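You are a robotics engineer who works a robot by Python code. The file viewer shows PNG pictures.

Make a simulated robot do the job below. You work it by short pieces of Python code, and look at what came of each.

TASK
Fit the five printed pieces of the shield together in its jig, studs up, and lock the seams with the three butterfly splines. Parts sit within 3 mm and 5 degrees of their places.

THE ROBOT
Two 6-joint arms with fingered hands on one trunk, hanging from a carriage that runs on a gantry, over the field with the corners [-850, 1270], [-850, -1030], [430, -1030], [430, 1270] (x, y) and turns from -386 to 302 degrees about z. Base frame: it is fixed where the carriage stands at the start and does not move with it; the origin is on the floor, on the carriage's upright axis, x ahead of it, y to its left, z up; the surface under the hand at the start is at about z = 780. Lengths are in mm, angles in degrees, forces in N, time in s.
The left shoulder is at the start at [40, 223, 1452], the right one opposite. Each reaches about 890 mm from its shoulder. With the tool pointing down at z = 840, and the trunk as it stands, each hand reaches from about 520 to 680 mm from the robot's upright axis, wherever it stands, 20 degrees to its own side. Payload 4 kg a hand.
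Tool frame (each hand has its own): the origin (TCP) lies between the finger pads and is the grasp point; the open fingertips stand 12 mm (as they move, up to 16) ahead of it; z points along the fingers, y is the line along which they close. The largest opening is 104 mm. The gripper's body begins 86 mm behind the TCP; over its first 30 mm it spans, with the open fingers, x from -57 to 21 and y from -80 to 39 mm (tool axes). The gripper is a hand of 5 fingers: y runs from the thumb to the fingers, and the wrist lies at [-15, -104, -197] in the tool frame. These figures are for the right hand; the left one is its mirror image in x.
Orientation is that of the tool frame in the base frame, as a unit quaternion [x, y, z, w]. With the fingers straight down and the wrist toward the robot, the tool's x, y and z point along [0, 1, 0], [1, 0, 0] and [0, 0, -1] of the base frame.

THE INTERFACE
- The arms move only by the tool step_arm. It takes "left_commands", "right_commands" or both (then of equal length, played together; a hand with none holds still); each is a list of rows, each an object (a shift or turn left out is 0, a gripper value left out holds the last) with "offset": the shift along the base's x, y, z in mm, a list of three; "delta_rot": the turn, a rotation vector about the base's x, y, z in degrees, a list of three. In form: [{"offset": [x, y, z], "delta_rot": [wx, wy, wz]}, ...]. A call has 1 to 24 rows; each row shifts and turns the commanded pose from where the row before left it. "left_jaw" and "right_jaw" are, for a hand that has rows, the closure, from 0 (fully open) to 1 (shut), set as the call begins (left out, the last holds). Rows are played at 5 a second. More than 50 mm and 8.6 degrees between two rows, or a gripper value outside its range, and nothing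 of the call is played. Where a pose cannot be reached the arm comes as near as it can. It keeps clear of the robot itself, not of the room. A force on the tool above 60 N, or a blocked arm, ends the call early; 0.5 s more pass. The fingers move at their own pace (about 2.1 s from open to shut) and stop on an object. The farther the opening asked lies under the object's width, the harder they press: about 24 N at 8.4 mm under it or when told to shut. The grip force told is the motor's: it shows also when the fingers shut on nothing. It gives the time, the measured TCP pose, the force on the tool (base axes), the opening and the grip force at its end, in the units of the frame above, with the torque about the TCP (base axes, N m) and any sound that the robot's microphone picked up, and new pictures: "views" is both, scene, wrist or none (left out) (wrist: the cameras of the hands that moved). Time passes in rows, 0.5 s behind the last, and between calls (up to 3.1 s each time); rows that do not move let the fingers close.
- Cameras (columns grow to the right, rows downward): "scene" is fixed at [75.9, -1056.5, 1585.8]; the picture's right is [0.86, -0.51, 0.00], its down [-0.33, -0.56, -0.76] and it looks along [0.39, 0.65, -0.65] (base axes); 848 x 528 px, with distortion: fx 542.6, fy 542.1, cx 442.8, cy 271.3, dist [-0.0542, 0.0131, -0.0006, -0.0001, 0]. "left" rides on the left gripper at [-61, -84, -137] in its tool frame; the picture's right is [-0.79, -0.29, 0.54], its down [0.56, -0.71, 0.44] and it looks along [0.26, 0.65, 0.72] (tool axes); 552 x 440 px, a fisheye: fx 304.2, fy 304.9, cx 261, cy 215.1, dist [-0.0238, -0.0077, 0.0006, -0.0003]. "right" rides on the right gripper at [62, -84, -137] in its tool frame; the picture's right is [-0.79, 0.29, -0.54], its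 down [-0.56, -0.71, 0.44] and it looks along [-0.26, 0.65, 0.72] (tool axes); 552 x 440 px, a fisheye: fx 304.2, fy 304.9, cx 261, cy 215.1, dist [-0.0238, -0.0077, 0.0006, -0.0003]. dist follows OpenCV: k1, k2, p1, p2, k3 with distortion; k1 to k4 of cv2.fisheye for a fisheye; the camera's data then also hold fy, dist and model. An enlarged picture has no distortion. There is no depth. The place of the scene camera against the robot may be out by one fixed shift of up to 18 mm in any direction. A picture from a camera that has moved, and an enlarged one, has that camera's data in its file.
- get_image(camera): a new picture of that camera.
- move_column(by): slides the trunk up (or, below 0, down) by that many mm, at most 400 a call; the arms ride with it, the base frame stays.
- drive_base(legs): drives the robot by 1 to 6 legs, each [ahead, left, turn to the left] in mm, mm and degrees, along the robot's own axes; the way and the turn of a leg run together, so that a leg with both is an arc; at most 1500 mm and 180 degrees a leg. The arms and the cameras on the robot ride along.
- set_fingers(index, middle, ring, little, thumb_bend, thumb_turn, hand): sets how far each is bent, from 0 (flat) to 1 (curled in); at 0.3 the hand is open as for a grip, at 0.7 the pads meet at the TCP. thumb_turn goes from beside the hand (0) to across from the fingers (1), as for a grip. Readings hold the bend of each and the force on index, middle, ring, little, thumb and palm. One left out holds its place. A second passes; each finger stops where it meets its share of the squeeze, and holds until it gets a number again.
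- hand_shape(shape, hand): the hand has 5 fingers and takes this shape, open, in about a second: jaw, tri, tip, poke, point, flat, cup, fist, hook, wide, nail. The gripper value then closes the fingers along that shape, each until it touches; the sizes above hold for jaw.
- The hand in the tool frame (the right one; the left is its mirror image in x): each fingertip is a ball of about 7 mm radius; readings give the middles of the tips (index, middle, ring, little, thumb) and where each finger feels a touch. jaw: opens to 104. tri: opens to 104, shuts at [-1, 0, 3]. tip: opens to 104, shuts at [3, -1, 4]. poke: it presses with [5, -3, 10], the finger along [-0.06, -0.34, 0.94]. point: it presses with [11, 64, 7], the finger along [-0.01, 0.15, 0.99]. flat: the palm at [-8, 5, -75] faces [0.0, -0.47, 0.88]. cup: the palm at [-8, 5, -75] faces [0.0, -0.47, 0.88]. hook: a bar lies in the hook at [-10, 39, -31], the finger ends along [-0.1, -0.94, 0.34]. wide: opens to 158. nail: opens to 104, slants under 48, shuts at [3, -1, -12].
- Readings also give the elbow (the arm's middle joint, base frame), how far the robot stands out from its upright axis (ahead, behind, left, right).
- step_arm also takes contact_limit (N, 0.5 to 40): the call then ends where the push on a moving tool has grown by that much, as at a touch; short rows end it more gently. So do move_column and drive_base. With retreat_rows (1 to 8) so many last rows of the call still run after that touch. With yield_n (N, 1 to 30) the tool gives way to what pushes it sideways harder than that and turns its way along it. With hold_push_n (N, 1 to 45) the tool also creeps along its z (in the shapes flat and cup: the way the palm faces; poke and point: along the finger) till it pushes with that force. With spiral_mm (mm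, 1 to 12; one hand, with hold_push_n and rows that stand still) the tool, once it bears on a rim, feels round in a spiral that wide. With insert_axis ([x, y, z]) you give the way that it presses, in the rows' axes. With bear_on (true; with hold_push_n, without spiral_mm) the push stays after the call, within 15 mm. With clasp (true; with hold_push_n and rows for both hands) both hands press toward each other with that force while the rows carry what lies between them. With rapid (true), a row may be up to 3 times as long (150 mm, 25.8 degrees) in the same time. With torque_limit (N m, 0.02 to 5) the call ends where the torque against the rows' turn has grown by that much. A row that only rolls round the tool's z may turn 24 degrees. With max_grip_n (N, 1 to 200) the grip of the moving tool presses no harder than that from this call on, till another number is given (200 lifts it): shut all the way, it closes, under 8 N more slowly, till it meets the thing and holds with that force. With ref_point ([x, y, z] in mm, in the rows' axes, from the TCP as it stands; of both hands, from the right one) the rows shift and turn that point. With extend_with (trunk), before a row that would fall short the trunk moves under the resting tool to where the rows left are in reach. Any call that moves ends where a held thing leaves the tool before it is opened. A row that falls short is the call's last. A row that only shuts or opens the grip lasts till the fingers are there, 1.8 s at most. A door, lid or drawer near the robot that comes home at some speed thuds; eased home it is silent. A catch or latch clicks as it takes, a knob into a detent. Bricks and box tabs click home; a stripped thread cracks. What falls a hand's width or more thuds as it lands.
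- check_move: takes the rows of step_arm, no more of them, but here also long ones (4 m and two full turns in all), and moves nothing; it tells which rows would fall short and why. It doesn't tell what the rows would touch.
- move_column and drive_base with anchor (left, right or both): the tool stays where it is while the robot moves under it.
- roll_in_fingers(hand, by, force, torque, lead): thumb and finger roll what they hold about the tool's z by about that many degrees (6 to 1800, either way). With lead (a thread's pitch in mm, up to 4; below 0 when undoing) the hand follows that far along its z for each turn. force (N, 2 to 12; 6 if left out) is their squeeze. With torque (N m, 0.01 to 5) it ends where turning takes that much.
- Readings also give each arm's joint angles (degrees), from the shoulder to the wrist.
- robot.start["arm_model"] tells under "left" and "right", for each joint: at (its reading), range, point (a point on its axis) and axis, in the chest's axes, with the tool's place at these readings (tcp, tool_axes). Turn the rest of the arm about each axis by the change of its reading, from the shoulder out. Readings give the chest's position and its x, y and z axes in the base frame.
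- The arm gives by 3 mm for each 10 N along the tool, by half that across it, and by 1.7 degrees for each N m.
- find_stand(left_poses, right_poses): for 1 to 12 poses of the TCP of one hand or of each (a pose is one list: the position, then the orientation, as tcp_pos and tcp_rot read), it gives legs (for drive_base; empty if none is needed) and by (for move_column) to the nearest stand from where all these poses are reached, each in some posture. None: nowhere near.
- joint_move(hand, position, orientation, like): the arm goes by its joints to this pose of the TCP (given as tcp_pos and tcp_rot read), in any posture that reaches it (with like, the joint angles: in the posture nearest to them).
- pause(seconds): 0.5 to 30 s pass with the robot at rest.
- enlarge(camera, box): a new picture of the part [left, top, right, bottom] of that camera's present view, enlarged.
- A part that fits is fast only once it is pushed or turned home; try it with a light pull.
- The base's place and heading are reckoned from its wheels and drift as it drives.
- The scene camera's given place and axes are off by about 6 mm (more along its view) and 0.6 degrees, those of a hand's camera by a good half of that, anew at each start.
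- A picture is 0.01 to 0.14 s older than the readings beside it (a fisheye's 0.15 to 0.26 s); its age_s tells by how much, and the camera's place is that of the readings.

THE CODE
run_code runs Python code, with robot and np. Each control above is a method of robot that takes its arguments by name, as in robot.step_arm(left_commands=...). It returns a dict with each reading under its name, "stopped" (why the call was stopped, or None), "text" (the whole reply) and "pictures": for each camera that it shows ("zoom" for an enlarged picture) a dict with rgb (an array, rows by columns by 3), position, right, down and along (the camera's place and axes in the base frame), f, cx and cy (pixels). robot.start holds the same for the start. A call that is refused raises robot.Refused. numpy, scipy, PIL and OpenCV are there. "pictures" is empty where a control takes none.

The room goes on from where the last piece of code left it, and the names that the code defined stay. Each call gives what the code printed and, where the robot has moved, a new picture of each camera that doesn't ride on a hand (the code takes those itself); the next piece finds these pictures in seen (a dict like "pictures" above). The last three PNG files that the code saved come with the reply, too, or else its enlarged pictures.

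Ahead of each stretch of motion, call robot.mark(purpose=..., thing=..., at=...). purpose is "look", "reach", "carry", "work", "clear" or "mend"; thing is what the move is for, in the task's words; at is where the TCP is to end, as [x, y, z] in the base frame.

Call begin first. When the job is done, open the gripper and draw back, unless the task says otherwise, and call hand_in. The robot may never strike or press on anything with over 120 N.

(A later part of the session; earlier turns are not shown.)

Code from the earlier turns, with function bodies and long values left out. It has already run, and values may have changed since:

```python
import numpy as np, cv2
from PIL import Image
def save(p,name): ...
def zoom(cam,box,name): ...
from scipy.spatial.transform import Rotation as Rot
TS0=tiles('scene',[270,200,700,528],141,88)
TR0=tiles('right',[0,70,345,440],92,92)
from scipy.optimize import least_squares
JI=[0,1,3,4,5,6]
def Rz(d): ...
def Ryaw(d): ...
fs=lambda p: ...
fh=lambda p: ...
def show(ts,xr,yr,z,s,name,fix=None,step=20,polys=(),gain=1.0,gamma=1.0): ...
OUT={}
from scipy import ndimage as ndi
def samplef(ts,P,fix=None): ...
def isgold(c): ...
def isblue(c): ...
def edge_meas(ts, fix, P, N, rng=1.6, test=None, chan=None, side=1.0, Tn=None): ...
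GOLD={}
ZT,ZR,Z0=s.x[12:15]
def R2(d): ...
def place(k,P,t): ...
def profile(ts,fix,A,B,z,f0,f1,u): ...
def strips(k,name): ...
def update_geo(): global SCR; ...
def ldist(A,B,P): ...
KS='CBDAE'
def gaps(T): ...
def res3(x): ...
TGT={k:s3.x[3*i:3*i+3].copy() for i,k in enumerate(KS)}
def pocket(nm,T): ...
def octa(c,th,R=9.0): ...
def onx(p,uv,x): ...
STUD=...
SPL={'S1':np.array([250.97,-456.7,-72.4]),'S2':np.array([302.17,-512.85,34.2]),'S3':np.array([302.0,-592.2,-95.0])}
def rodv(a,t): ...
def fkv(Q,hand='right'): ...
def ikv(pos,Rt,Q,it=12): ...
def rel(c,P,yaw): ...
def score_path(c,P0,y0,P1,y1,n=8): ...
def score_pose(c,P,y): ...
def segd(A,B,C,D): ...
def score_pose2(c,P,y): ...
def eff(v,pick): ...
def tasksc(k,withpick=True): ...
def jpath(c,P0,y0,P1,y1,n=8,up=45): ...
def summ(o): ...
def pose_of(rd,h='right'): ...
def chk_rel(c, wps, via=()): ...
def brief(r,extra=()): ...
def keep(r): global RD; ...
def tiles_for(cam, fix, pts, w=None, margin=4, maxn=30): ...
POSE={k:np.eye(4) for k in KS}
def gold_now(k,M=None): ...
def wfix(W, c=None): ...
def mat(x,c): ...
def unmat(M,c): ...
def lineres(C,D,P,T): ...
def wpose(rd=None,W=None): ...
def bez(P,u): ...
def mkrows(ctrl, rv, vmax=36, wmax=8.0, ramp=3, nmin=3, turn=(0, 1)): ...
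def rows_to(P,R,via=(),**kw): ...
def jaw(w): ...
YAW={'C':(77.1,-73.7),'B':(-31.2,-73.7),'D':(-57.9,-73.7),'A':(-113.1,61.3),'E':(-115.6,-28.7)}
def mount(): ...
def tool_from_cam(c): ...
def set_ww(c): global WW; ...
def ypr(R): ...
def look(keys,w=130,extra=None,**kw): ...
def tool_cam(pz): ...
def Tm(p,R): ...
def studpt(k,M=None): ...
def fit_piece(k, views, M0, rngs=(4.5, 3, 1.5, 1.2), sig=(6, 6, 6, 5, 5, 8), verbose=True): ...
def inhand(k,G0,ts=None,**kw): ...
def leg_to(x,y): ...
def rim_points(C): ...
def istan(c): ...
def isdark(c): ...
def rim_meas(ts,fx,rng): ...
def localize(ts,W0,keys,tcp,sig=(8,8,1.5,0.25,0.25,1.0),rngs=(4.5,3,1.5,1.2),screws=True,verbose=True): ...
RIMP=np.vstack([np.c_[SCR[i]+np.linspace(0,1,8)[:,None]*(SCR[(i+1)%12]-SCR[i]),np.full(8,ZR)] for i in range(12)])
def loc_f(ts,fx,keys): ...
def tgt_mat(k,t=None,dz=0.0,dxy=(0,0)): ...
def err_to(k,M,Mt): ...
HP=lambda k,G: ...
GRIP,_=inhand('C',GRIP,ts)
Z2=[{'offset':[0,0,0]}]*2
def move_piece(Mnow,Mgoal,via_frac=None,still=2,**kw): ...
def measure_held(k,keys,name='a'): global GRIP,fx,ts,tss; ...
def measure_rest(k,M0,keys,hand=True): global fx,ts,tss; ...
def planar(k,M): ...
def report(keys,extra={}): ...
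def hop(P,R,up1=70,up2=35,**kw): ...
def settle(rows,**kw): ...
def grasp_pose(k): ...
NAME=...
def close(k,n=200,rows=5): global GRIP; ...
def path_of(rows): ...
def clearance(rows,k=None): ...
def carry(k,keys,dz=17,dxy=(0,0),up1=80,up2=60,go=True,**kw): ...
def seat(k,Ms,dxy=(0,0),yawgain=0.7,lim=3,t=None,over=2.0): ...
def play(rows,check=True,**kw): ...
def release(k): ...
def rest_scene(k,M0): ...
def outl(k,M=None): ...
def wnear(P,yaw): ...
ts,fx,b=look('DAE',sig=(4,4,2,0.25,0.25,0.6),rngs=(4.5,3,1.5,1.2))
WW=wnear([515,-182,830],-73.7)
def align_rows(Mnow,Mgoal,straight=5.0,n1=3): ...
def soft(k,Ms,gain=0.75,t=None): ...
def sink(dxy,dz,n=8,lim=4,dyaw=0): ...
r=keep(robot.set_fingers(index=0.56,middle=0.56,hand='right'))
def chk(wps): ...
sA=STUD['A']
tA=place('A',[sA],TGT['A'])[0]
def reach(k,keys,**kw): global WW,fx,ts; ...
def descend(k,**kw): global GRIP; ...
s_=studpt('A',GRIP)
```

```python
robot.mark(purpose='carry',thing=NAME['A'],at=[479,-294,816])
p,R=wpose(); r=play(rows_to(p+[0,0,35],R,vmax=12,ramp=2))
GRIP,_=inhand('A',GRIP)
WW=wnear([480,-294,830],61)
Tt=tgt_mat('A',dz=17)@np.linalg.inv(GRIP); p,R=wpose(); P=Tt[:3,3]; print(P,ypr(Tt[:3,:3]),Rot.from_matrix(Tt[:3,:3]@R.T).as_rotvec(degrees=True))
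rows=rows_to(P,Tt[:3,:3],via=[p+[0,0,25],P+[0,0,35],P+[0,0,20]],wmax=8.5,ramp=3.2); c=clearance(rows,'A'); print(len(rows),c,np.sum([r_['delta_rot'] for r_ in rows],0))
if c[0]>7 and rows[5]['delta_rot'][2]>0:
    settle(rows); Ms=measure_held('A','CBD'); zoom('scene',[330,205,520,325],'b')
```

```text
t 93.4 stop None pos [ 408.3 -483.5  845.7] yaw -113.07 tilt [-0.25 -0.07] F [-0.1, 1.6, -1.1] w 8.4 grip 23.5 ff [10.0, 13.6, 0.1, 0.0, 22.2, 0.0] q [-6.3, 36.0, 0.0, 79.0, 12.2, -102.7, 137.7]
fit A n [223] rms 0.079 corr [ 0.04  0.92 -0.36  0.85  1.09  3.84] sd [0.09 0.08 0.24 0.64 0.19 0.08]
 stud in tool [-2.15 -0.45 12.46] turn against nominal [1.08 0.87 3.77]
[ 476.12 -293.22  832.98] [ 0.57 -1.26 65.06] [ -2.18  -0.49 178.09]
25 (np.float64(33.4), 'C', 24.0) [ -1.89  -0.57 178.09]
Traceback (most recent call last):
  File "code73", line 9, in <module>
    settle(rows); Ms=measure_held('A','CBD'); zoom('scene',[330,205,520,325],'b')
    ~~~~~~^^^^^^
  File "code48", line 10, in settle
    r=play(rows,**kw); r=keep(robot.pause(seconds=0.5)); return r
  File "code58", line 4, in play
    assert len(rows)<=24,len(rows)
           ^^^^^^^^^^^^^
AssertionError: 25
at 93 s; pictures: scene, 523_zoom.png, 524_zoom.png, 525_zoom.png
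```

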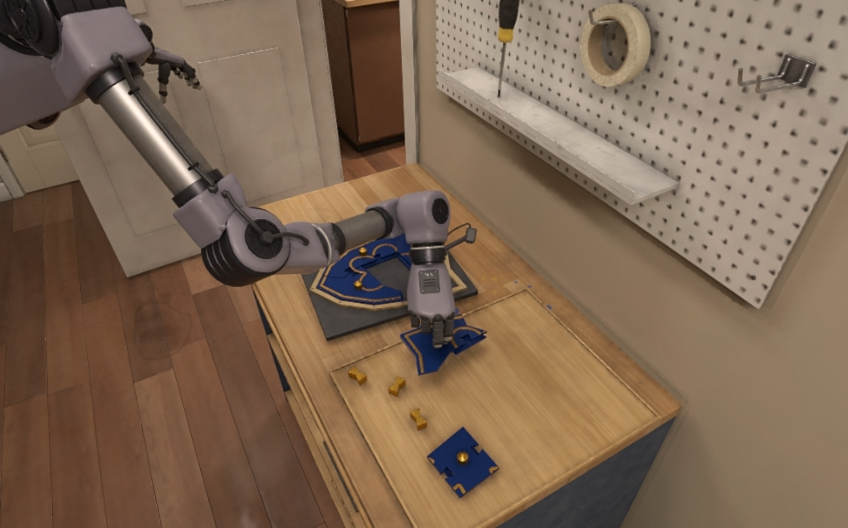

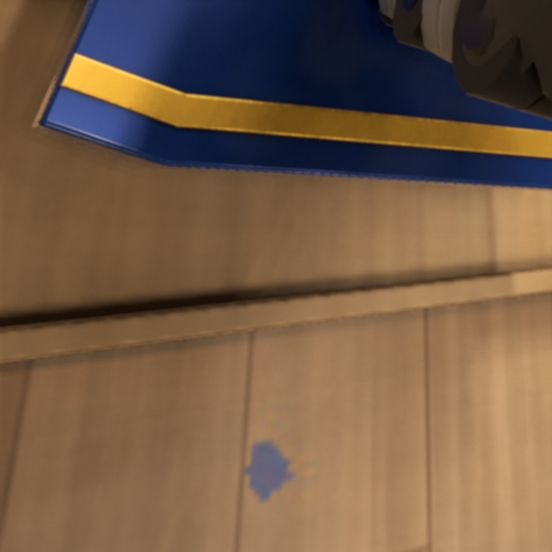

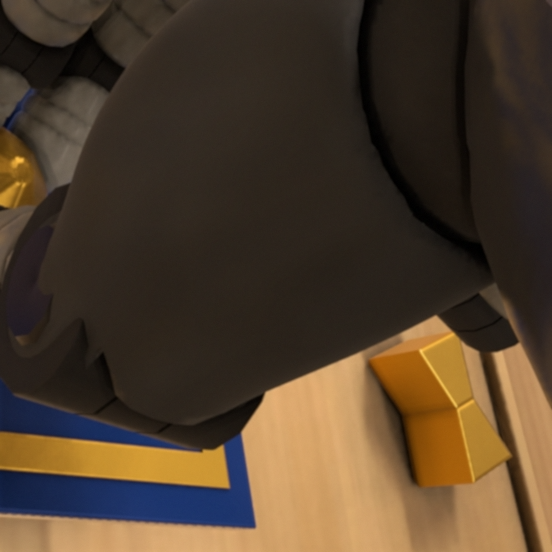

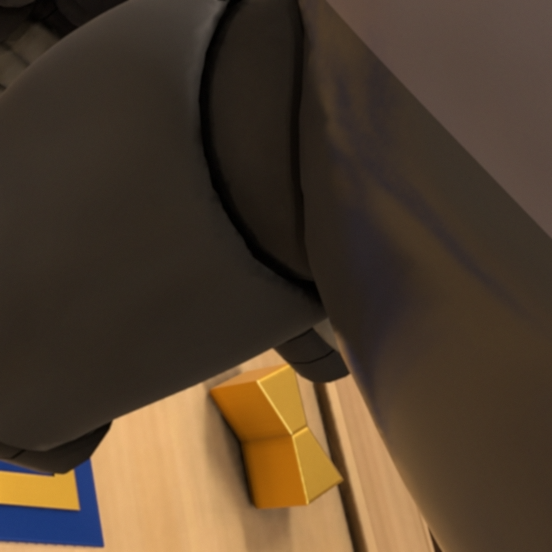

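```python
rows=rows_to(P,Tt[:3,:3],via=[p+[0,0,25],P+[0,0,35],P+[0,0,20]],wmax=8.55,ramp=3.0); c=clearance(rows,'A'); print(len(rows),c,[round(r_['delta_rot'][2],1) for r_ in rows])
if c[0]>7 and len(rows)<=24:
    settle(rows); Ms=measure_held('A','CBD'); zoom('scene',[330,205,520,325],'b')
```

```text
24 (np.float64(33.4), 'C', 23.0) [1.4, 4.2, 7.1, 8.5, 8.5, 8.5, 8.5, 8.5, 8.5, 8.5, 8.5, 8.5, 8.5, 8.5, 8.5, 8.5, 8.5, 8.5, 8.5, 8.5, 8.5, 7.1, 4.2, 1.4]
t 98.7 stop None pos [ 473.8 -292.8  831.9] yaw 64.83 tilt [ 0.37 -1.49] F [-0.2, -0.1, -0.9] w 8.2 grip 23.5 ff [9.7, 15.5, 0.0, 0.0, 22.6, 0.0] q [-7.4, 41.8, 0.0, 84.3, 71.1, -50.1, -51.7]
localize n 996 rim 77 screws 6 rms 0.097 corr [-0.69  1.64  1.11  0.07  0.02 -0.  ] sd [0.04 0.03 0.06 0.02 0.02 0.01]
tiles 12 tool [ 475.61 -292.86  831.56] [ 0.32 -1.46 64.89] reading [ 473.9 -293.   831.9] [ 0.37 -1.49 64.83]
fit A n [270] rms 0.071 corr [-0.16 -0.21  0.07  0.09  0.16  0.27] sd [0.06 0.06 0.18 0.3  0.16 0.06]
 stud in tool [-2.31 -0.66 12.54] turn against nominal [1.17 1.02 4.03]
fit A n [380, 271] rms 0.065 corr [ 0.02  0.01 -0.1   0.06  0.16  0.03] sd [0.03 0.02 0.05 0.08 0.05 0.03]
hand only [-0.41  0.04 15.53 -0.25 -0.02 -0.44] both [-0.39  0.04 15.43 -0.19  0.14 -0.41]
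at 99 s; pictures: scene, a.png, b.png
```

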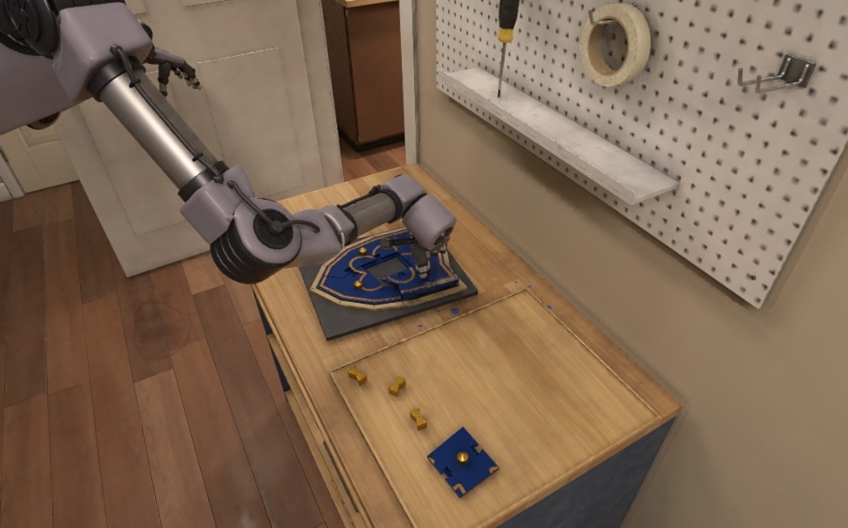

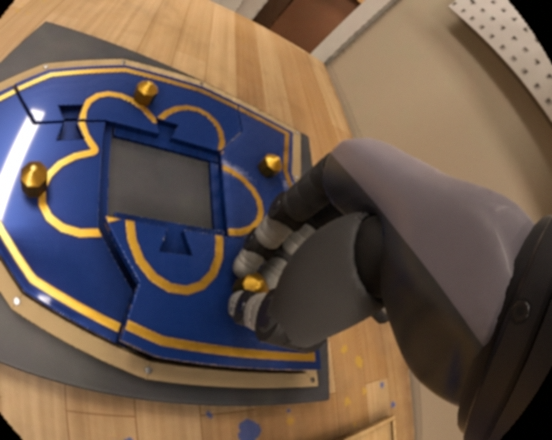

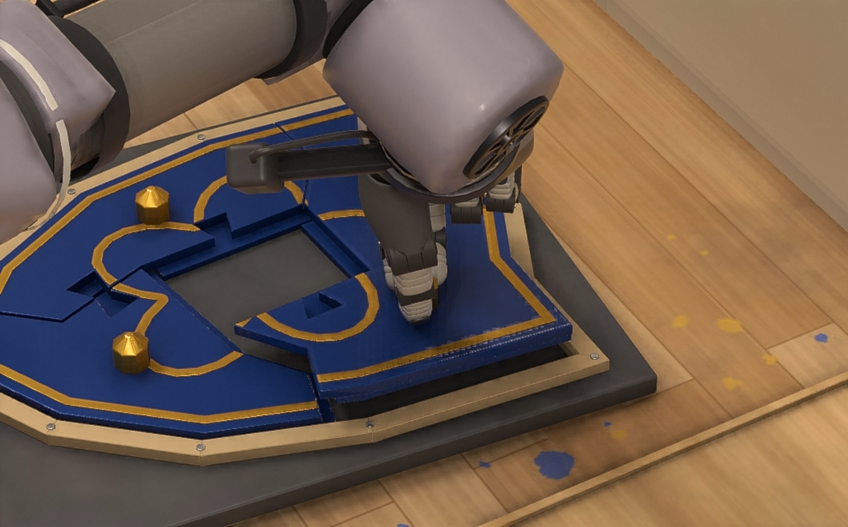

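```python
r=play(align_rows(Ms,tgt_mat('A',soft('A',Ms,0.9),dz=7.8,dxy=(0.35,-0.25)),straight=4.5)+Z2,contact_limit=4)
Ms=measure_held('A','CBD'); report('CBD',{'A':planar('A',Ms)})
```

```text
t 100.9 stop None pos [ 476.7 -293.9  825.2] yaw 65.41 tilt [ 0.27 -1.47] F [0.4, 0.0, -0.5] w 7.9 grip 23.6 ff [9.1, 16.2, 0.0, 0.1, 22.5, 0.0] q [-6.1, 40.8, 0.0, 82.1, 71.3, -50.6, -53.9]
localize n 979 rim 77 screws 6 rms 0.103 corr [-0.24  0.68  0.16  0.03 -0.05 -0.11] sd [0.04 0.03 0.06 0.02 0.02 0.01]
tiles 11 tool [ 476.66 -292.48  824.02] [ 0.34 -1.42 65.37] reading [ 476.7 -293.9  825.2] [ 0.27 -1.47 65.41]
fit A n [271] rms 0.070 corr [-0.07  0.    0.1   0.26 -0.67  0.17] sd [0.06 0.06 0.18 0.3  0.17 0.06]
 stud in tool [-2.38 -0.66 12.64] turn against nominal [1.41 0.35 4.22]
fit A n [380, 271] rms 0.078 corr [ 0.06  0.   -0.09  0.07  0.15  0.03] sd [0.03 0.02 0.05 0.08 0.05 0.03]
hand only [ 0.71  0.4   7.88 -0.76 -0.48 -0.15] both [ 0.78  0.41  7.79 -0.69 -0.33 -0.11]
rim {('C', 0): [0.6, 0.4], ('C', 1): [0.5, 0.3], ('C', 2): [0.6, 0.6], ('C', 3): [1.1, 1.0], ('B', 13): [0.5, 0.2], ('B', 14): [0.2, 0.2], ('B', 15): [0.3, 0.4], ('B', 16): [0.3, 0.4], ('A', 0): [1.0, 1.3], ('A', 1): [1.4, 1.4], ('A', 11): [0.0, -0.1], ('A', 12): [-0.1, 0.0], ('D', 8): [0.3, 0.4], ('D', 0): [1.1, 1.0], ('D', 1): [0.8, 0.7], ('D', 2): [1.1, 1.1]}
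seam {('C', 4, 'B'): [1.9, 1.4], ('C', 5, 'B'): [1.7, 1.8], ('C', 9, 'B'): [2.1, 1.7], ('C', 11, 'A'): [2.4, 2.1], ('C', 12, 'A'): [1.4, 1.5], ('B', 0, 'D'): [0.7, 0.8], ('B', 1, 'D'): [0.6, 0.7], ('D', 3, 'A'): [1.1, 1.0], ('D', 4, 'A'): [1.3, 1.3]}
at 101 s; pictures: scene, a.png
```

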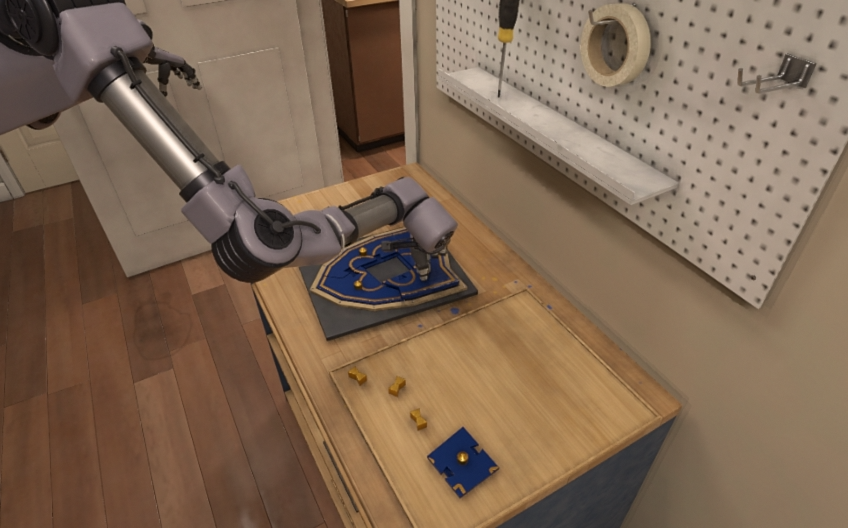

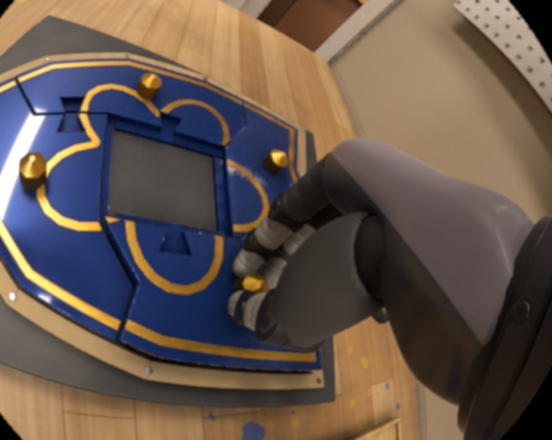

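```python
r=sink((-0.55,-0.5),8.3)
Ms=measure_held('A','CBD'); report('CBD',{'A':planar('A',Ms)}); print(r['right_bend'],r['right_fingertips'])
```

```text
t 103.3 stop stopped in row 9 (right hand): the force on the tool changed by as much as was asked; the commanded pose now lies on the row's line, as far along as the tool got pos [ 475.2 -292.9  818.6] yaw 65.41 tilt [ 0.27 -1.47] F [0.2, 1.3, -0.8] w 8.2 grip 23.6 ff [9.6, 17.4, 0.0, 0.1, 22.8, 0.1] q [-5.5, 40.0, 0.0, 80.5, 71.4, -50.5, -55.4]
t 103.8 stop None pos [ 475.2 -292.9  818.6] yaw 65.41 tilt [ 0.27 -1.47] F [-0.4, 0.6, -0.6] w 8.2 grip 24.1 ff [9.6, 17.3, 0.2, 0.0, 22.8, 0.0] q [-5.5, 40.0, 0.0, 80.5, 71.4, -50.5, -55.4]
localize n 975 rim 83 screws 6 rms 0.099 corr [ 1.28  0.28  0.03 -0.15  0.01  0.08] sd [0.04 0.03 0.05 0.02 0.01 0.01]
tiles 10 tool [ 476.37 -293.21  816.72] [ 0.32 -1.42 65.4 ] reading [ 475.2 -292.9  818.6] [ 0.27 -1.47 65.41]
fit A n [270] rms 0.065 corr [ 0.06 -0.13 -0.1  -0.05  0.36 -0.15] sd [0.06 0.06 0.18 0.3  0.17 0.06]
 stud in tool [-2.32 -0.79 12.54] turn against nominal [1.37 0.71 4.07]
fit A n [377, 270] rms 0.062 corr [-0.03  0.01 -0.04  0.1   0.12  0.03] sd [0.03 0.02 0.05 0.08 0.05 0.03]
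hand only [ 0.31 -0.42  0.68 -0.59 -0.17  0.04] both [ 0.28 -0.41  0.63 -0.49 -0.05  0.07]
rim {('C', 0): [0.6, 0.4], ('C', 1): [0.5, 0.3], ('C', 2): [0.6, 0.6], ('C', 3): [1.1, 1.0], ('B', 13): [0.5, 0.2], ('B', 14): [0.2, 0.2], ('B', 15): [0.3, 0.4], ('B', 16): [0.3, 0.4], ('A', 0): [0.3, 0.3], ('A', 1): [0.4, 0.3], ('A', 11): [0.4, 0.1], ('A', 12): [0.4, 0.3], ('D', 8): [0.3, 0.4], ('D', 0): [1.1, 1.0], ('D', 1): [0.8, 0.7], ('D', 2): [1.1, 1.1]}
seam {('C', 4, 'B'): [1.9, 1.4], ('C', 5, 'B'): [1.7, 1.8], ('C', 9, 'B'): [2.1, 1.7], ('C', 11, 'A'): [1.3, 1.1], ('C', 12, 'A'): [1.2, 1.4], ('B', 0, 'D'): [0.7, 0.8], ('B', 1, 'D'): [0.6, 0.7], ('D', 3, 'A'): [1.8, 1.9], ('D', 4, 'A'): [1.6, 1.8]}
[0.7, 0.68, 1.0, 1.0, 0.64, 1.0] [[6.1, 7.3, 4.2], [-9.8, 10.2, 3.1], [-27.6, -3.1, -66.0], [-43.7, -7.7, -70.2], [0.1, -14.0, 1.9]]
at 104 s; pictures: scene, a.png
```

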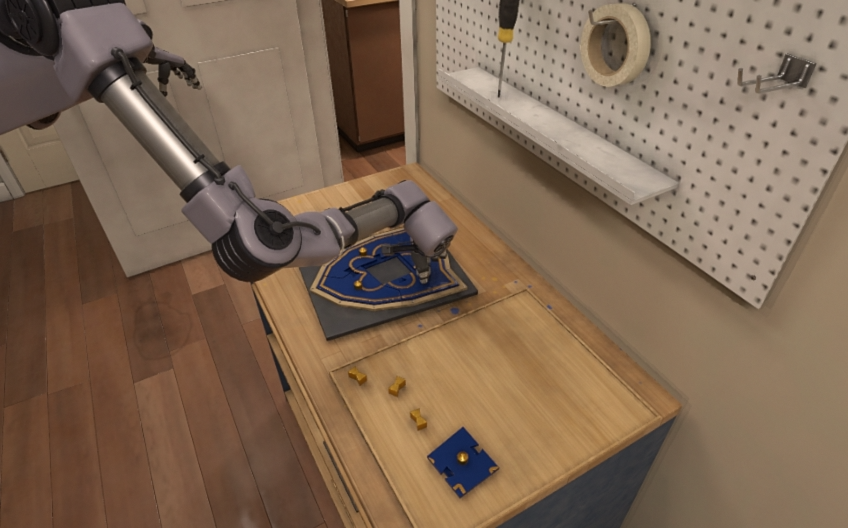

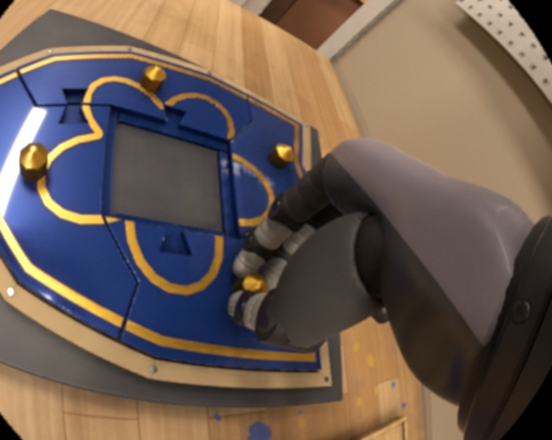

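```python
def let_go(k):
    p,_=wpose(); robot.mark(purpose='clear',thing=NAME.get(k,k),at=(p+[0,0,25]).round(0).tolist())
    r=keep(robot.set_fingers(thumb_bend=0.565,hand='right')); brief(r)
    r=keep(robot.set_fingers(index=0.56,middle=0.56,hand='right')); brief(r); print(r['right_fingertips'])
let_go('A')
POSE['A']=measure_rest('A',tgt_mat('A'),'CBD'); report('CBDA',{'E':TGT['E']})
sE=STUD['E']; tE=place('E',[sE],TGT['E'])[0]
for a,b_ in [(-115.6,-28.7),(-70.6,16.3)]:
    print(a,chk([([479,-294,870],65),([*sE,840],a),([*sE,809],a),([*sE,860],a),([*(sE+tE)/2,880],(a+b_)/2),([*tE,860],b_),([*tE,816],b_)]))
```

```text
t 105.1 stop None pos [ 475.5 -292.4  818.9] yaw 65.41 tilt [ 0.27 -1.47] F [0.7, 1.9, 0.4] w 19.9 grip 1.7 ff [1.9, 1.6, 0.0, 0.1, 0.4, 0.0] q [-5.5, 40.0, 0.0, 80.6, 71.4, -50.5, -55.4]
t 106.3 stop None pos [ 475.3 -293.2  818.8] yaw 65.41 tilt [ 0.16 -1.44] F [-0.1, 0.7, -0.3] w 36.0 grip 0.1 ff [0.1, 0.1, 0.0, 0.1, 0.0, 0.0] q [-5.5, 40.1, 0.0, 80.5, 71.4, -50.5, -55.4]
[[7.8, 24.6, 3.8], [-9.7, 24.4, 4.0], [-27.6, -3.1, -66.0], [-43.7, -7.7, -70.2], [-2.1, -25.2, 3.4]]
localize n 915 rim 80 screws 4 rms 0.101 corr [ 0.08  1.92  0.68 -0.12 -0.01  0.02] sd [0.04 0.03 0.07 0.02 0.01 0.02]
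tiles 10 tool [ 476.44 -293.58  816.89] [ 0.31 -1.45 65.36] reading [ 475.3 -293.2  818.8] [ 0.16 -1.44 65.41]
fit A n [371, 214] rms 0.059 corr [ 0.29 -0.21  0.03  0.15 -0.09  0.03] sd [0.04 0.03 0.06 0.08 0.05 0.04]
A off its place by [ 0.29 -0.21  0.03  0.15 -0.09  0.03]
rim {('C', 0): [0.6, 0.4], ('C', 1): [0.5, 0.3], ('C', 2): [0.6, 0.6], ('C', 3): [1.1, 1.0], ('B', 13): [0.5, 0.2], ('B', 14): [0.2, 0.2], ('B', 15): [0.3, 0.4], ('B', 16): [0.3, 0.4], ('A', 0): [0.5, 0.5], ('A', 1): [0.6, 0.6], ('A', 11): [0.4, 0.2], ('A', 12): [0.4, 0.4], ('D', 8): [0.3, 0.4], ('D', 0): [1.1, 1.0], ('D', 1): [0.8, 0.7], ('D', 2): [1.1, 1.1]}
seam {('C', 4, 'B'): [1.9, 1.4], ('C', 5, 'B'): [1.7, 1.8], ('C', 9, 'B'): [2.1, 1.7], ('C', 10, 'E'): [1.3, 1.1], ('C', 11, 'A'): [1.5, 1.3], ('C', 12, 'A'): [1.2, 1.3], ('B', 0, 'D'): [0.7, 0.8], ('B', 1, 'D'): [0.6, 0.7], ('D', 3, 'A'): [1.7, 1.7], ('D', 4, 'A'): [1.5, 1.6], ('D', 5, 'E'): [1.0, 1.2], ('B', 2, 'E'): [1.3, 1.5], ('B', 6, 'E'): [1.6, 1.6], ('A', 8, 'E'): [1.2, 1.3], ('A', 4, 'E'): [1.5, 1.7]}
-115.6 ['every row is in reach']
-70.6 ['right hand would fall short: row 5 (row 5: joint 1 at its end (1 is at the shoulder); short by 243.0 mm and 43.0 degrees; another posture of the arm reaches the last pose; with extend_with the robot looks for a place from which the rows are in reach)']
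at 106 s; pictures: scene, a.png
```

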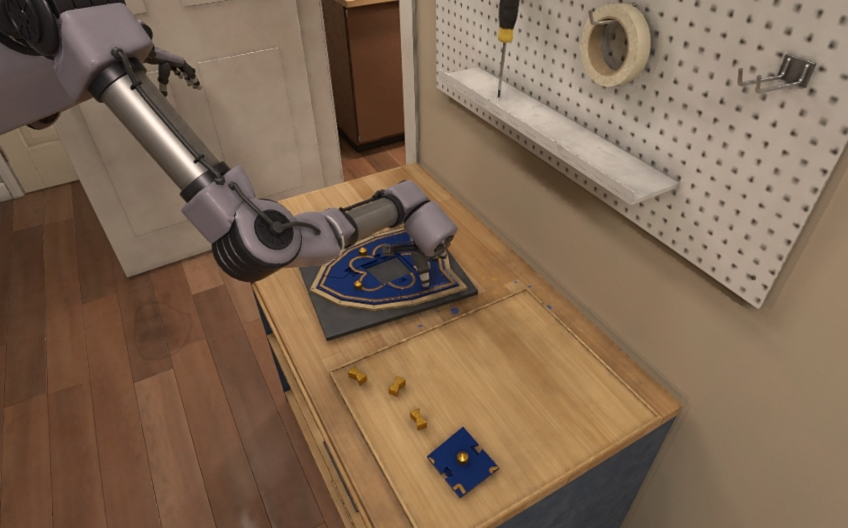

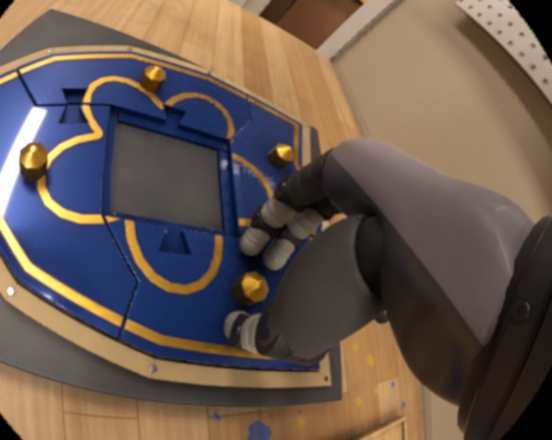

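```python
def sim(Ts,q=None,c=None):
    if c is None: A=np.array(RD['chest axes']).T; c0=np.array(RD['chest position'])
    else: A=Rz(c[2]); c0=np.array([c[0],c[1],c[3]])
    Q=np.array([np.array(RD['right_joint angles'])[JI] if q is None else q],float); out=[]
    for T in Ts:
        Q,e,mg,sv,_=ikv((A.T@(T[:3,3]-c0))[None],(A.T@T[:3,:3])[None],Q,8); out.append(np.r_[Q[0],e,mg,sv])
    return np.array(out)
def curve(ctrl,y0,y1,n=24,turn=(0.1,0.92)):
    u=np.linspace(0,1,n+1); f=np.clip((u-turn[0])/(turn[1]-turn[0]),0,1); return [Tm(X,Ryaw(y0+(y1-y0)*a)) for X,a in zip(bez(ctrl,u),f)]
def summ2(o): return 'end %s err %.0f margin %.0f sv min %.0f end %.0f q1 min %.0f q5 %.0f..%.0f maxstep %.0f'%(o[-1,:6].round(0),o[:,6].max(),o[:,7].min(),o[:,8].min(),o[-1,8],o[:,0].min(),o[:,4].min(),o[:,4].max(),np.abs(np.diff(o[:,:6],axis=0)).max())
p,R=wpose(); Z=np.array([0,0,1.]); X_=np.array([1.,0,0]); PE=np.r_[sE,809.]; PT=np.r_[tE,832.]
for a,b_ in [(-115.6,-28.7),(-70.6,16.3)]:
    for bow in (0,120,200):
        mid=(p+PE)/2+[bow,0,45]; o1=sim(curve([p,p+42*Z,p+70*Z,mid,PE+60*Z,PE+29*Z],65.4,a)+[Tm(PE,Ryaw(a))])
        mid=(PT+PE)/2+[bow,0,45]; o2=sim(curve([PE,PE+42*Z,PE+70*Z,mid,PT+45*Z,PT+25*Z,PT],a,b_),o1[-1,:6])
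        print(a,bow,summ2(o1)); print('        ',summ2(o2))
```

```text
-115.6 0 end [-26.  51.  63.  33. -72. 136.] err 0 margin 19 sv min 48 end 58 q1 min -47 q5 -74..-39 maxstep 16
         end [ -7.   5.  91. -29. -67.  68.] err 0 margin 20 sv min 47 end 95 q1 min -46 q5 -90..-67 maxstep 8
-115.6 120 end [-26.  51.  63.  33. -72. 136.] err 0 margin 27 sv min 51 end 58 q1 min -39 q5 -75..-39 maxstep 16
         end [ -7.   5.  91. -29. -67.  68.] err 0 margin 25 sv min 52 end 95 q1 min -41 q5 -89..-67 maxstep 7
-115.6 200 end [-26.  51.  63.  33. -72. 136.] err 0 margin 30 sv min 52 end 58 q1 min -36 q5 -76..-40 maxstep 15
         end [ -7.   5.  91. -29. -67.  68.] err 0 margin 27 sv min 54 end 95 q1 min -38 q5 -88..-67 maxstep 6
-70.6 0 end [-46.  52.  72.  12. -43. 124.] err 0 margin 0 sv min 33 end 68 q1 min -66 q5 -53..-32 maxstep 15
         end [-14.  17.  99.   4. -49.  22.] err 27 margin 0 sv min 28 end 89 q1 min -66 q5 -58..-39 maxstep 12
-70.6 120 end [-46.  52.  72.  12. -43. 124.] err 0 margin 6 sv min 42 end 68 q1 min -60 q5 -53..-34 maxstep 12
         end [-14.  17.  99.   4. -49.  22.] err 0 margin 4 sv min 37 end 89 q1 min -62 q5 -58..-39 maxstep 10
-70.6 200 end [-46.  52.  72.  12. -43. 124.] err 0 margin 8 sv min 47 end 68 q1 min -58 q5 -53..-36 maxstep 11
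         end [-14.  17.  99.   4. -49.  22.] err 0 margin 6 sv min 42 end 89 q1 min -60 q5 -58..-39 maxstep 10
at 106 s; pictures: none, as the robot has not moved
```

```python
def grad_meas(ts,fix,P,N,T,rng,test,thr=6.0,sm=2.2):
    ds=0.1; u=np.arange(-rng-1.4,rng+1.4+1e-6,ds); Q=P[:,None,:]+u[None,:,None]*N[:,None,:]
    C,ok=samplef(ts,Q,fix)
    for a in (-0.7,-0.35,0.35,0.7): C=C+samplef(ts,Q+a*T[:,None,:],fix)[0]
    C/=5; Cg=255*(C/255)**0.75
    g=np.linalg.norm(ndi.gaussian_filter1d(Cg,sm,axis=1,order=1),axis=-1)/ds; off=np.full(len(P),np.nan); k=14
    pri=np.exp(-0.5*(u/(rng*0.9))**2)
    for i in range(len(P)):
        if not ok[i].all(): continue
        j=k+np.argmax((g[i]*pri)[k:-k])
        while j+1<len(u)-k and g[i,j+1]>g[i,j]: j+=1
        while j>k and g[i,j-1]>g[i,j]: j-=1
        if j<=k or j>=len(u)-k-1 or g[i,j]<thr: continue
        if not test(C[i,j-12:j-8].mean(0),C[i,j+8:j+12].mean(0)): continue
        a,b,c=g[i,j-1:j+2]; off[i]=u[j]+0.5*(a-c)/(a-2*b+c-1e-9)*ds
    return off
def poly_pts(V,z,step=2.0,end=2.0):
    P=[];N=[]
    for i in range(len(V)):
        A,B=V[i],V[(i+1)%len(V)]; L=np.linalg.norm(B-A); t=(B-A)/L
        for s_ in np.linspace(end,L-end,max(2,int((L-2*end)/step)+1)): P.append([*(A+s_*t),z]); N.append([-t[1],t[0],0])
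    return np.array(P),np.array(N)
NG={k:len(GOLD[k][0]) for k in KS}
if len(GOLD['E'][0])<100:
    P_,N_=poly_pts(OUT['E'],ZT-0.55); GOLD['E']=(np.vstack([GOLD['E'][0],P_]),np.vstack([GOLD['E'][1],N_]))
_em=edge_meas if '_em' not in globals() else _em
def edge_meas(ts,fix,P,N,rng=1.6,test=None,chan=None,side=1.0,Tn=None):
    if test is None and len(P)==len(GOLD['E'][0]):
        n=NG['E']; return np.r_[_em(ts,fix,P[:n],N[:n],rng=rng,Tn=Tn[:n]),grad_meas(ts,fix,P[n:],N[n:],Tn[n:],rng,lambda a,b: isblue(a) and not isgold(b),thr=10)]
    return _em(ts,fix,P,N,rng,test,chan,side,Tn)
print({k:len(GOLD[k][0]) for k in KS})
fit_piece('E',[(TS0,fs)],POSE['E'],sig=(4,4,0.02,0.02,0.02,4)); fit_piece('E',[(TS0,fs),(TR0,fh)],POSE['E'])
k='E'; POSE[k]=rest_scene(k,POSE[k]); P,R=grasp_pose(k); robot.mark(purpose='reach',thing=NAME[k],at=P.round(0).tolist()); WW=wnear(P,YAW[k][0])
p,Rn=wpose(); Ph=P+29*Z; rv=Rot.from_matrix(R@Rn.T).as_rotvec(degrees=True); print(rv)
if rv[2]>0: rv=rv*(1-360/np.linalg.norm(rv))
rows=mkrows([np.zeros(3),45*Z,75*Z,(Ph-p)/2+[60,0,45],Ph-p+35*Z,Ph-p],rv,vmax=46,wmax=8.58,ramp=2.8); print(len(rows),clearance(rows),summ2(sim(path_of(rows)[3::4])))
print([(np.round(r_['offset'],0).tolist(),round(r_['delta_rot'][2],1)) for r_ in rows[:6]])
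```

```text
{'C': 371, 'B': 409, 'D': 329, 'A': 391, 'E': 242}
fit E n [147] rms 0.157 corr [-0.05 -0.1   0.    0.   -0.    0.03] sd [0.05 0.05 0.02 0.02 0.02 0.07]
fit E n [146, 104] rms 0.148 corr [ 0.05  0.05 -0.31 -0.02 -0.11  0.01] sd [0.04 0.04 0.06 0.09 0.13 0.05]
fit E n [155] rms 0.170 corr [-0.08 -0.09  0.    0.01 -0.    0.03] sd [0.06 0.05 0.02 0.02 0.02 0.07]
[ -2.2   -0.38 179.02]
24 (np.float64(6.1), 'A', 3.25) end [-35.  57.  72.  40. -73. 141.] err 0 margin 16 sv min 46 end 54 q1 min -50 q5 -73..-40 maxstep 15
[([-0.0, 0.0, 2.0], -1.5), ([-0.0, -0.0, 6.0], -4.6), ([-0.0, -1.0, 9.0], -7.6), ([-0.0, -2.0, 9.0], -8.5), ([-1.0, -5.0, 8.0], -8.5), ([-1.0, -8.0, 7.0], -8.5)]
at 106 s; pictures: 599_zoom.png
```

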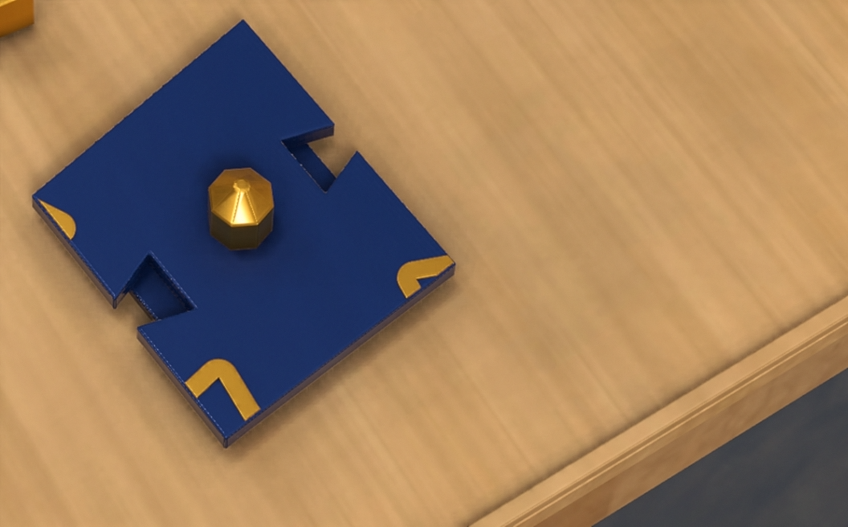

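```python
r=settle(rows)
ts,fx,b=look('E',sig=(3,3,1.5,0.15,0.15,0.3),rngs=(3,2,1.2,1.0),screws=False); save(b,'a.png'); print('to go',P-wpose()[0],ypr(R)-ypr(wpose()[1]))
show(ts,(260,380),(-750,-620),ZT-0.55,6,'b.png',fx,polys=[(outl('E'),(0,255,0))],gamma=0.7);
```

```text
t 111.6 stop None pos [ 328.7 -696.1  837.8] yaw -115.54 tilt [-0.11  0.03] F [-0.7, -0.8, -0.2] w 36.1 grip 0.0 ff [0.0, 0.1, 0.1, 0.0, 0.1, 0.0] q [-34.0, 57.0, 0.0, 70.7, 39.3, -73.0, 140.4]
localize n 132 rim 0 screws 0 rms 0.095 corr [ 0.69 -0.84  1.53  0.02 -0.19  0.09] sd [0.14 0.12 0.22 0.14 0.21 0.08]
tiles 2 tool [ 327.63 -695.26  837.63] [  -0.09   -0.06 -115.35] reading [ 328.8 -696.2  837.9] [  -0.11    0.03 -115.54]
to go [ -0.78   1.92 -28.39] [ 0.09  0.06 -0.22]
at 112 s; pictures: scene, a.png, b.png
```

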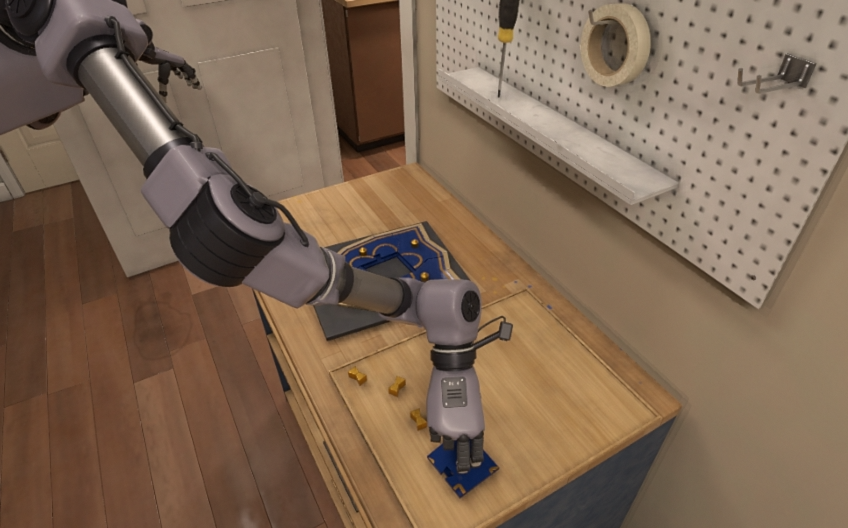

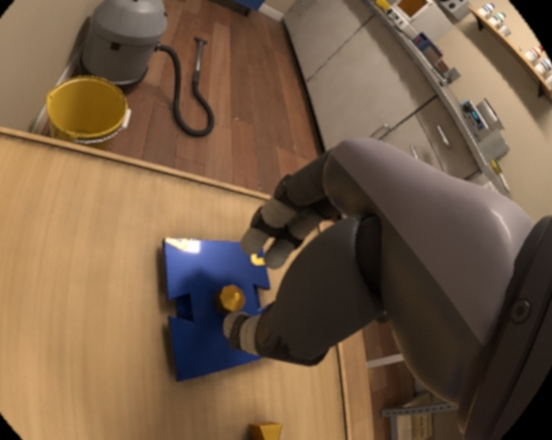

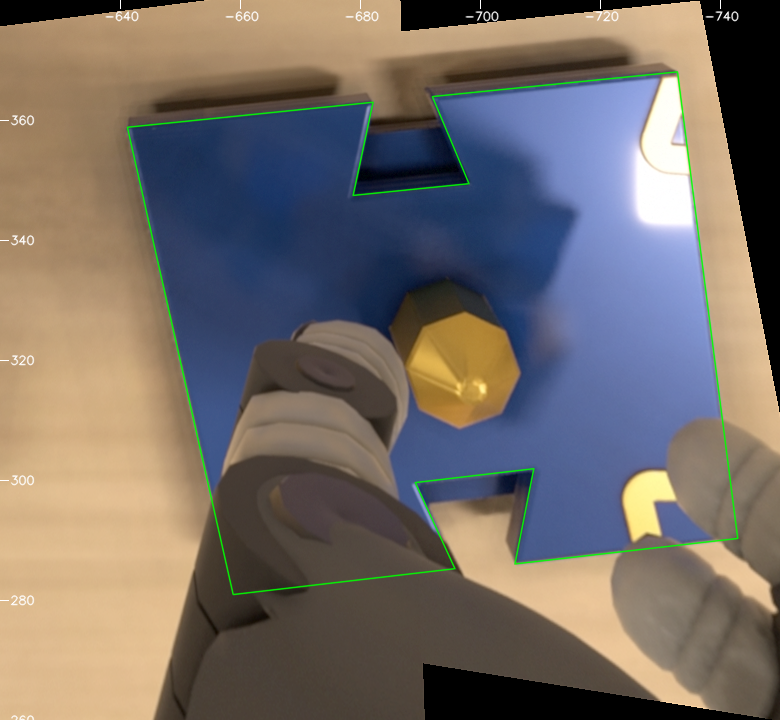

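```python
GC=np.array([-1.8,0.3,0]); GZ=13.2
def inhand(k,G0,ts=None,**kw):
    if ts is None: ts,b=tiles_for('right',tool_cam,gold_now(k,G0)[0],w=130,margin=8)
    if k=='E': kw.setdefault('rngs',(3,2,1.2,1.0)); kw.setdefault('sig',(3,3,1,1.5,1.5,4))
    G=fit_piece(k,[(ts,tool_cam)],G0,**kw); Gn=np.linalg.inv(Tm([0,0,0],Ryaw(YAW[k][0])))
    print(' stud in tool',studpt(k,G),'turn against nominal',Rot.from_matrix(G[:3,:3]@Gn[:3,:3].T).as_rotvec(degrees=True))
    return G,ts
descend('E',right_jaw=jaw(40))
s_=studpt('E',GRIP)
if abs(s_[0]+1.8)<2 and abs(s_[1]-0.3)<2.5 and 11.5<s_[2]<14.3: close('E',rows=6)
zoom('right',[150,200,330,380],'a');
```

```text
t 114.2 stop None pos [ 327.2 -695.3  811. ] yaw -115.88 tilt [-0.06  0.25] F [0.3, -0.7, 0.5] w 40.6 grip 0.1 ff [0.1, 0.0, 0.0, 0.0, 0.0, 0.1] q [-25.9, 50.8, 0.0, 62.4, 32.8, -72.5, 135.5]
fit E n [96] rms 0.152 corr [-0.35  0.68 -0.86 -0.52  0.24  0.25] sd [0.12 0.13 0.28 0.33 0.29 0.13]
 stud in tool [-1.55  0.4  13.33] turn against nominal [-0.41  0.38  0.14]
t 117.4 stop None pos [ 327.2 -695.5  811.2] yaw -116.01 tilt [-0.06  0.25] F [0.1, -0.2, 0.4] w 8.1 grip 16.9 ff [7.5, 9.1, 0.0, 0.1, 15.9, 0.0] q [-25.9, 50.8, 0.0, 62.4, 32.8, -72.6, 135.4]
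[[6.3, 9.4, 3.9], [-9.8, 8.5, 4.2], [-26.2, -4.6, -64.5], [-43.2, -7.8, -69.6], [0.5, -15.3, 2.9]] [[4.0, 5.2, 4.1], [-6.9, 5.2, 3.9], None, None, [-0.2, -11.0, 3.2]]
fit E n [90] rms 0.160 corr [ 0.4  -1.88  0.58 -0.11  0.73  1.11] sd [0.12 0.12 0.31 0.32 0.47 0.14]
 stud in tool [-1.15 -1.48 13.9 ] turn against nominal [-0.52  1.1   1.25]
at 117 s; pictures: scene, a.png
```

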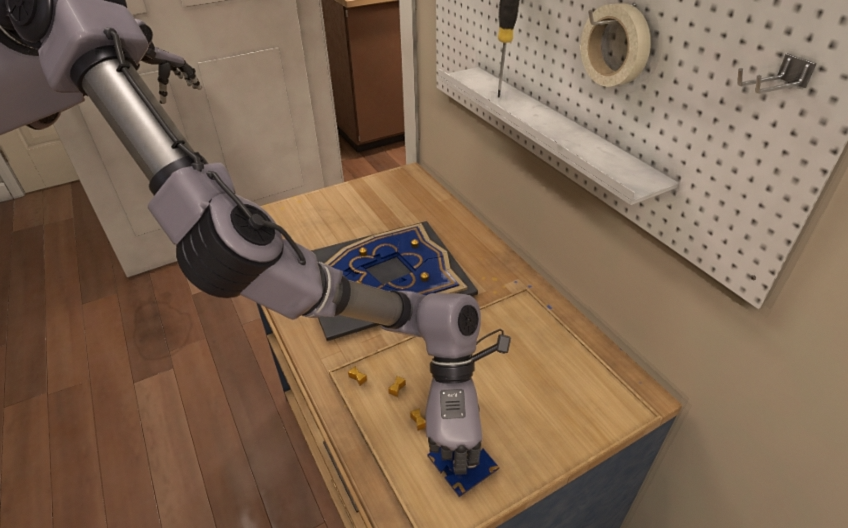

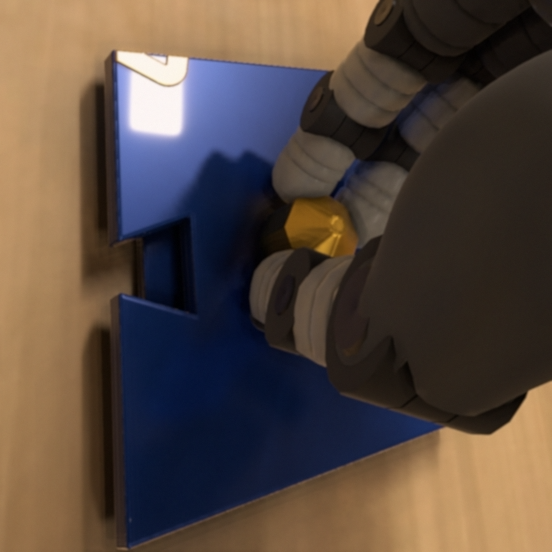

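```python
# best place for the centre piece between the four as they lie
def best_E():
    def rs(x):
        T={k:planar(k,POSE[k]) for k in 'CBDA'}; T['E']=x; rim,seam=gaps(T); v=np.concatenate([v for k,v in seam.items() if k[2]=='E']); return v-v.mean()
    return least_squares(rs,TGT['E']).x
print(best_E()-TGT['E'])
GRIP=mat(np.array([0,0,-0.5,0.5,-1.0,0]),studpt('E',GRIP))@GRIP
WW=wnear([430,-221,830],-28.7); k='E'
Tt=tgt_mat(k,dz=18)@np.linalg.inv(GRIP); robot.mark(purpose='carry',thing=NAME[k],at=(Tt[:3,3]-[0,0,18]).round(0).tolist())
p,_=wpose(); P=Tt[:3,3]
rows=rows_to(P,Tt[:3,:3],via=[p+50*Z,p+80*Z,(p+P)/2+[50,0,55],P+65*Z,P+35*Z],turn=(0.15,0.85),vmax=38,ramp=3.5); c=clearance(rows,k); print(len(rows),c,summ2(sim(path_of(rows)[3::4])))
print(min(max(np.linalg.norm(T[:2,3]-SPL['S3'][:2])-85,T[2,3]-23.5-803) for T in path_of(rows)))
if c[0]>7:
    settle(rows)
    ts,fx,b=look('CBDA',extra=np.vstack([RIMP,HP(k,GRIP)]),sig=(3,3,1.5,0.25,0.25,0.6),rngs=(4,2.5,1.5,1.2)); save(b,'a.png')
    GRIP,_=inhand(k,GRIP,ts); Mh=Tm(*wpose())@GRIP
    tss,_=tiles_for('scene',fs,gold_now(k,Mh)[0]); Ms=fit_piece(k,[(tss,fs),(ts,fx)],Mh,rngs=(2.5,1.5,1.0,0.8)); print(err_to(k,Mh,tgt_mat(k)),err_to(k,Ms,tgt_mat(k)))
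    zz=studpt(k,Ms)[2]-0.55
    Image.fromarray(np.hstack([show(t_,(370,490),(-280,-160),zz,5.5,None,f_,polys=[(outl('E',Ms),(0,255,0))],gamma=0.7) for t_,f_ in ((tss,fs),(ts,fx))])).save('b.png')
```

```text
[-0.06  0.05 -0.01]
19 (np.float64(13.5), 'A', 16.5) end [ -7.   6.  91. -28. -67.  67.] err 0 margin 21 sv min 42 end 95 q1 min -45 q5 -90..-67 maxstep 8
14.358450952824796
t 121.7 stop None pos [ 431.4 -221.8  835.5] yaw -27.33 tilt [ 0.22 -0.14] F [0.8, 0.0, -0.2] w 7.2 grip 16.8 ff [8.6, 9.6, 0.0, 0.1, 15.9, 0.1] q [-7.0, 6.1, 0.0, 91.6, -27.6, -66.8, 66.8]
localize n 1045 rim 134 screws 7 rms 0.086 corr [ 0.15 -0.89  1.13  0.05  0.03  0.01] sd [0.03 0.02 0.04 0.02 0.02 0.01]
tiles 10 tool [ 431.54 -220.44  835.16] [  0.2   -0.2  -27.27] reading [ 431.4 -221.8  835.5] [  0.22  -0.14 -27.33]
fit E n [125] rms 0.066 corr [ 0.48  0.8   1.69  0.63  1.42 -1.57] sd [0.08 0.08 0.17 0.25 0.38 0.08]
 stud in tool [-0.67 -0.68 15.09] turn against nominal [ 0.62  1.51 -0.32]
fit E n [137, 124] rms 0.173 corr [-0.29  0.53  0.61  1.02  0.36  0.05] sd [0.05 0.06 0.06 0.16 0.07 0.08]
[ 1.42  0.72 16.52  1.82 -0.37  1.72] [ 1.14  1.25 17.13  2.84 -0.02  1.76]
at 122 s; pictures: scene, a.png, b.png
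```

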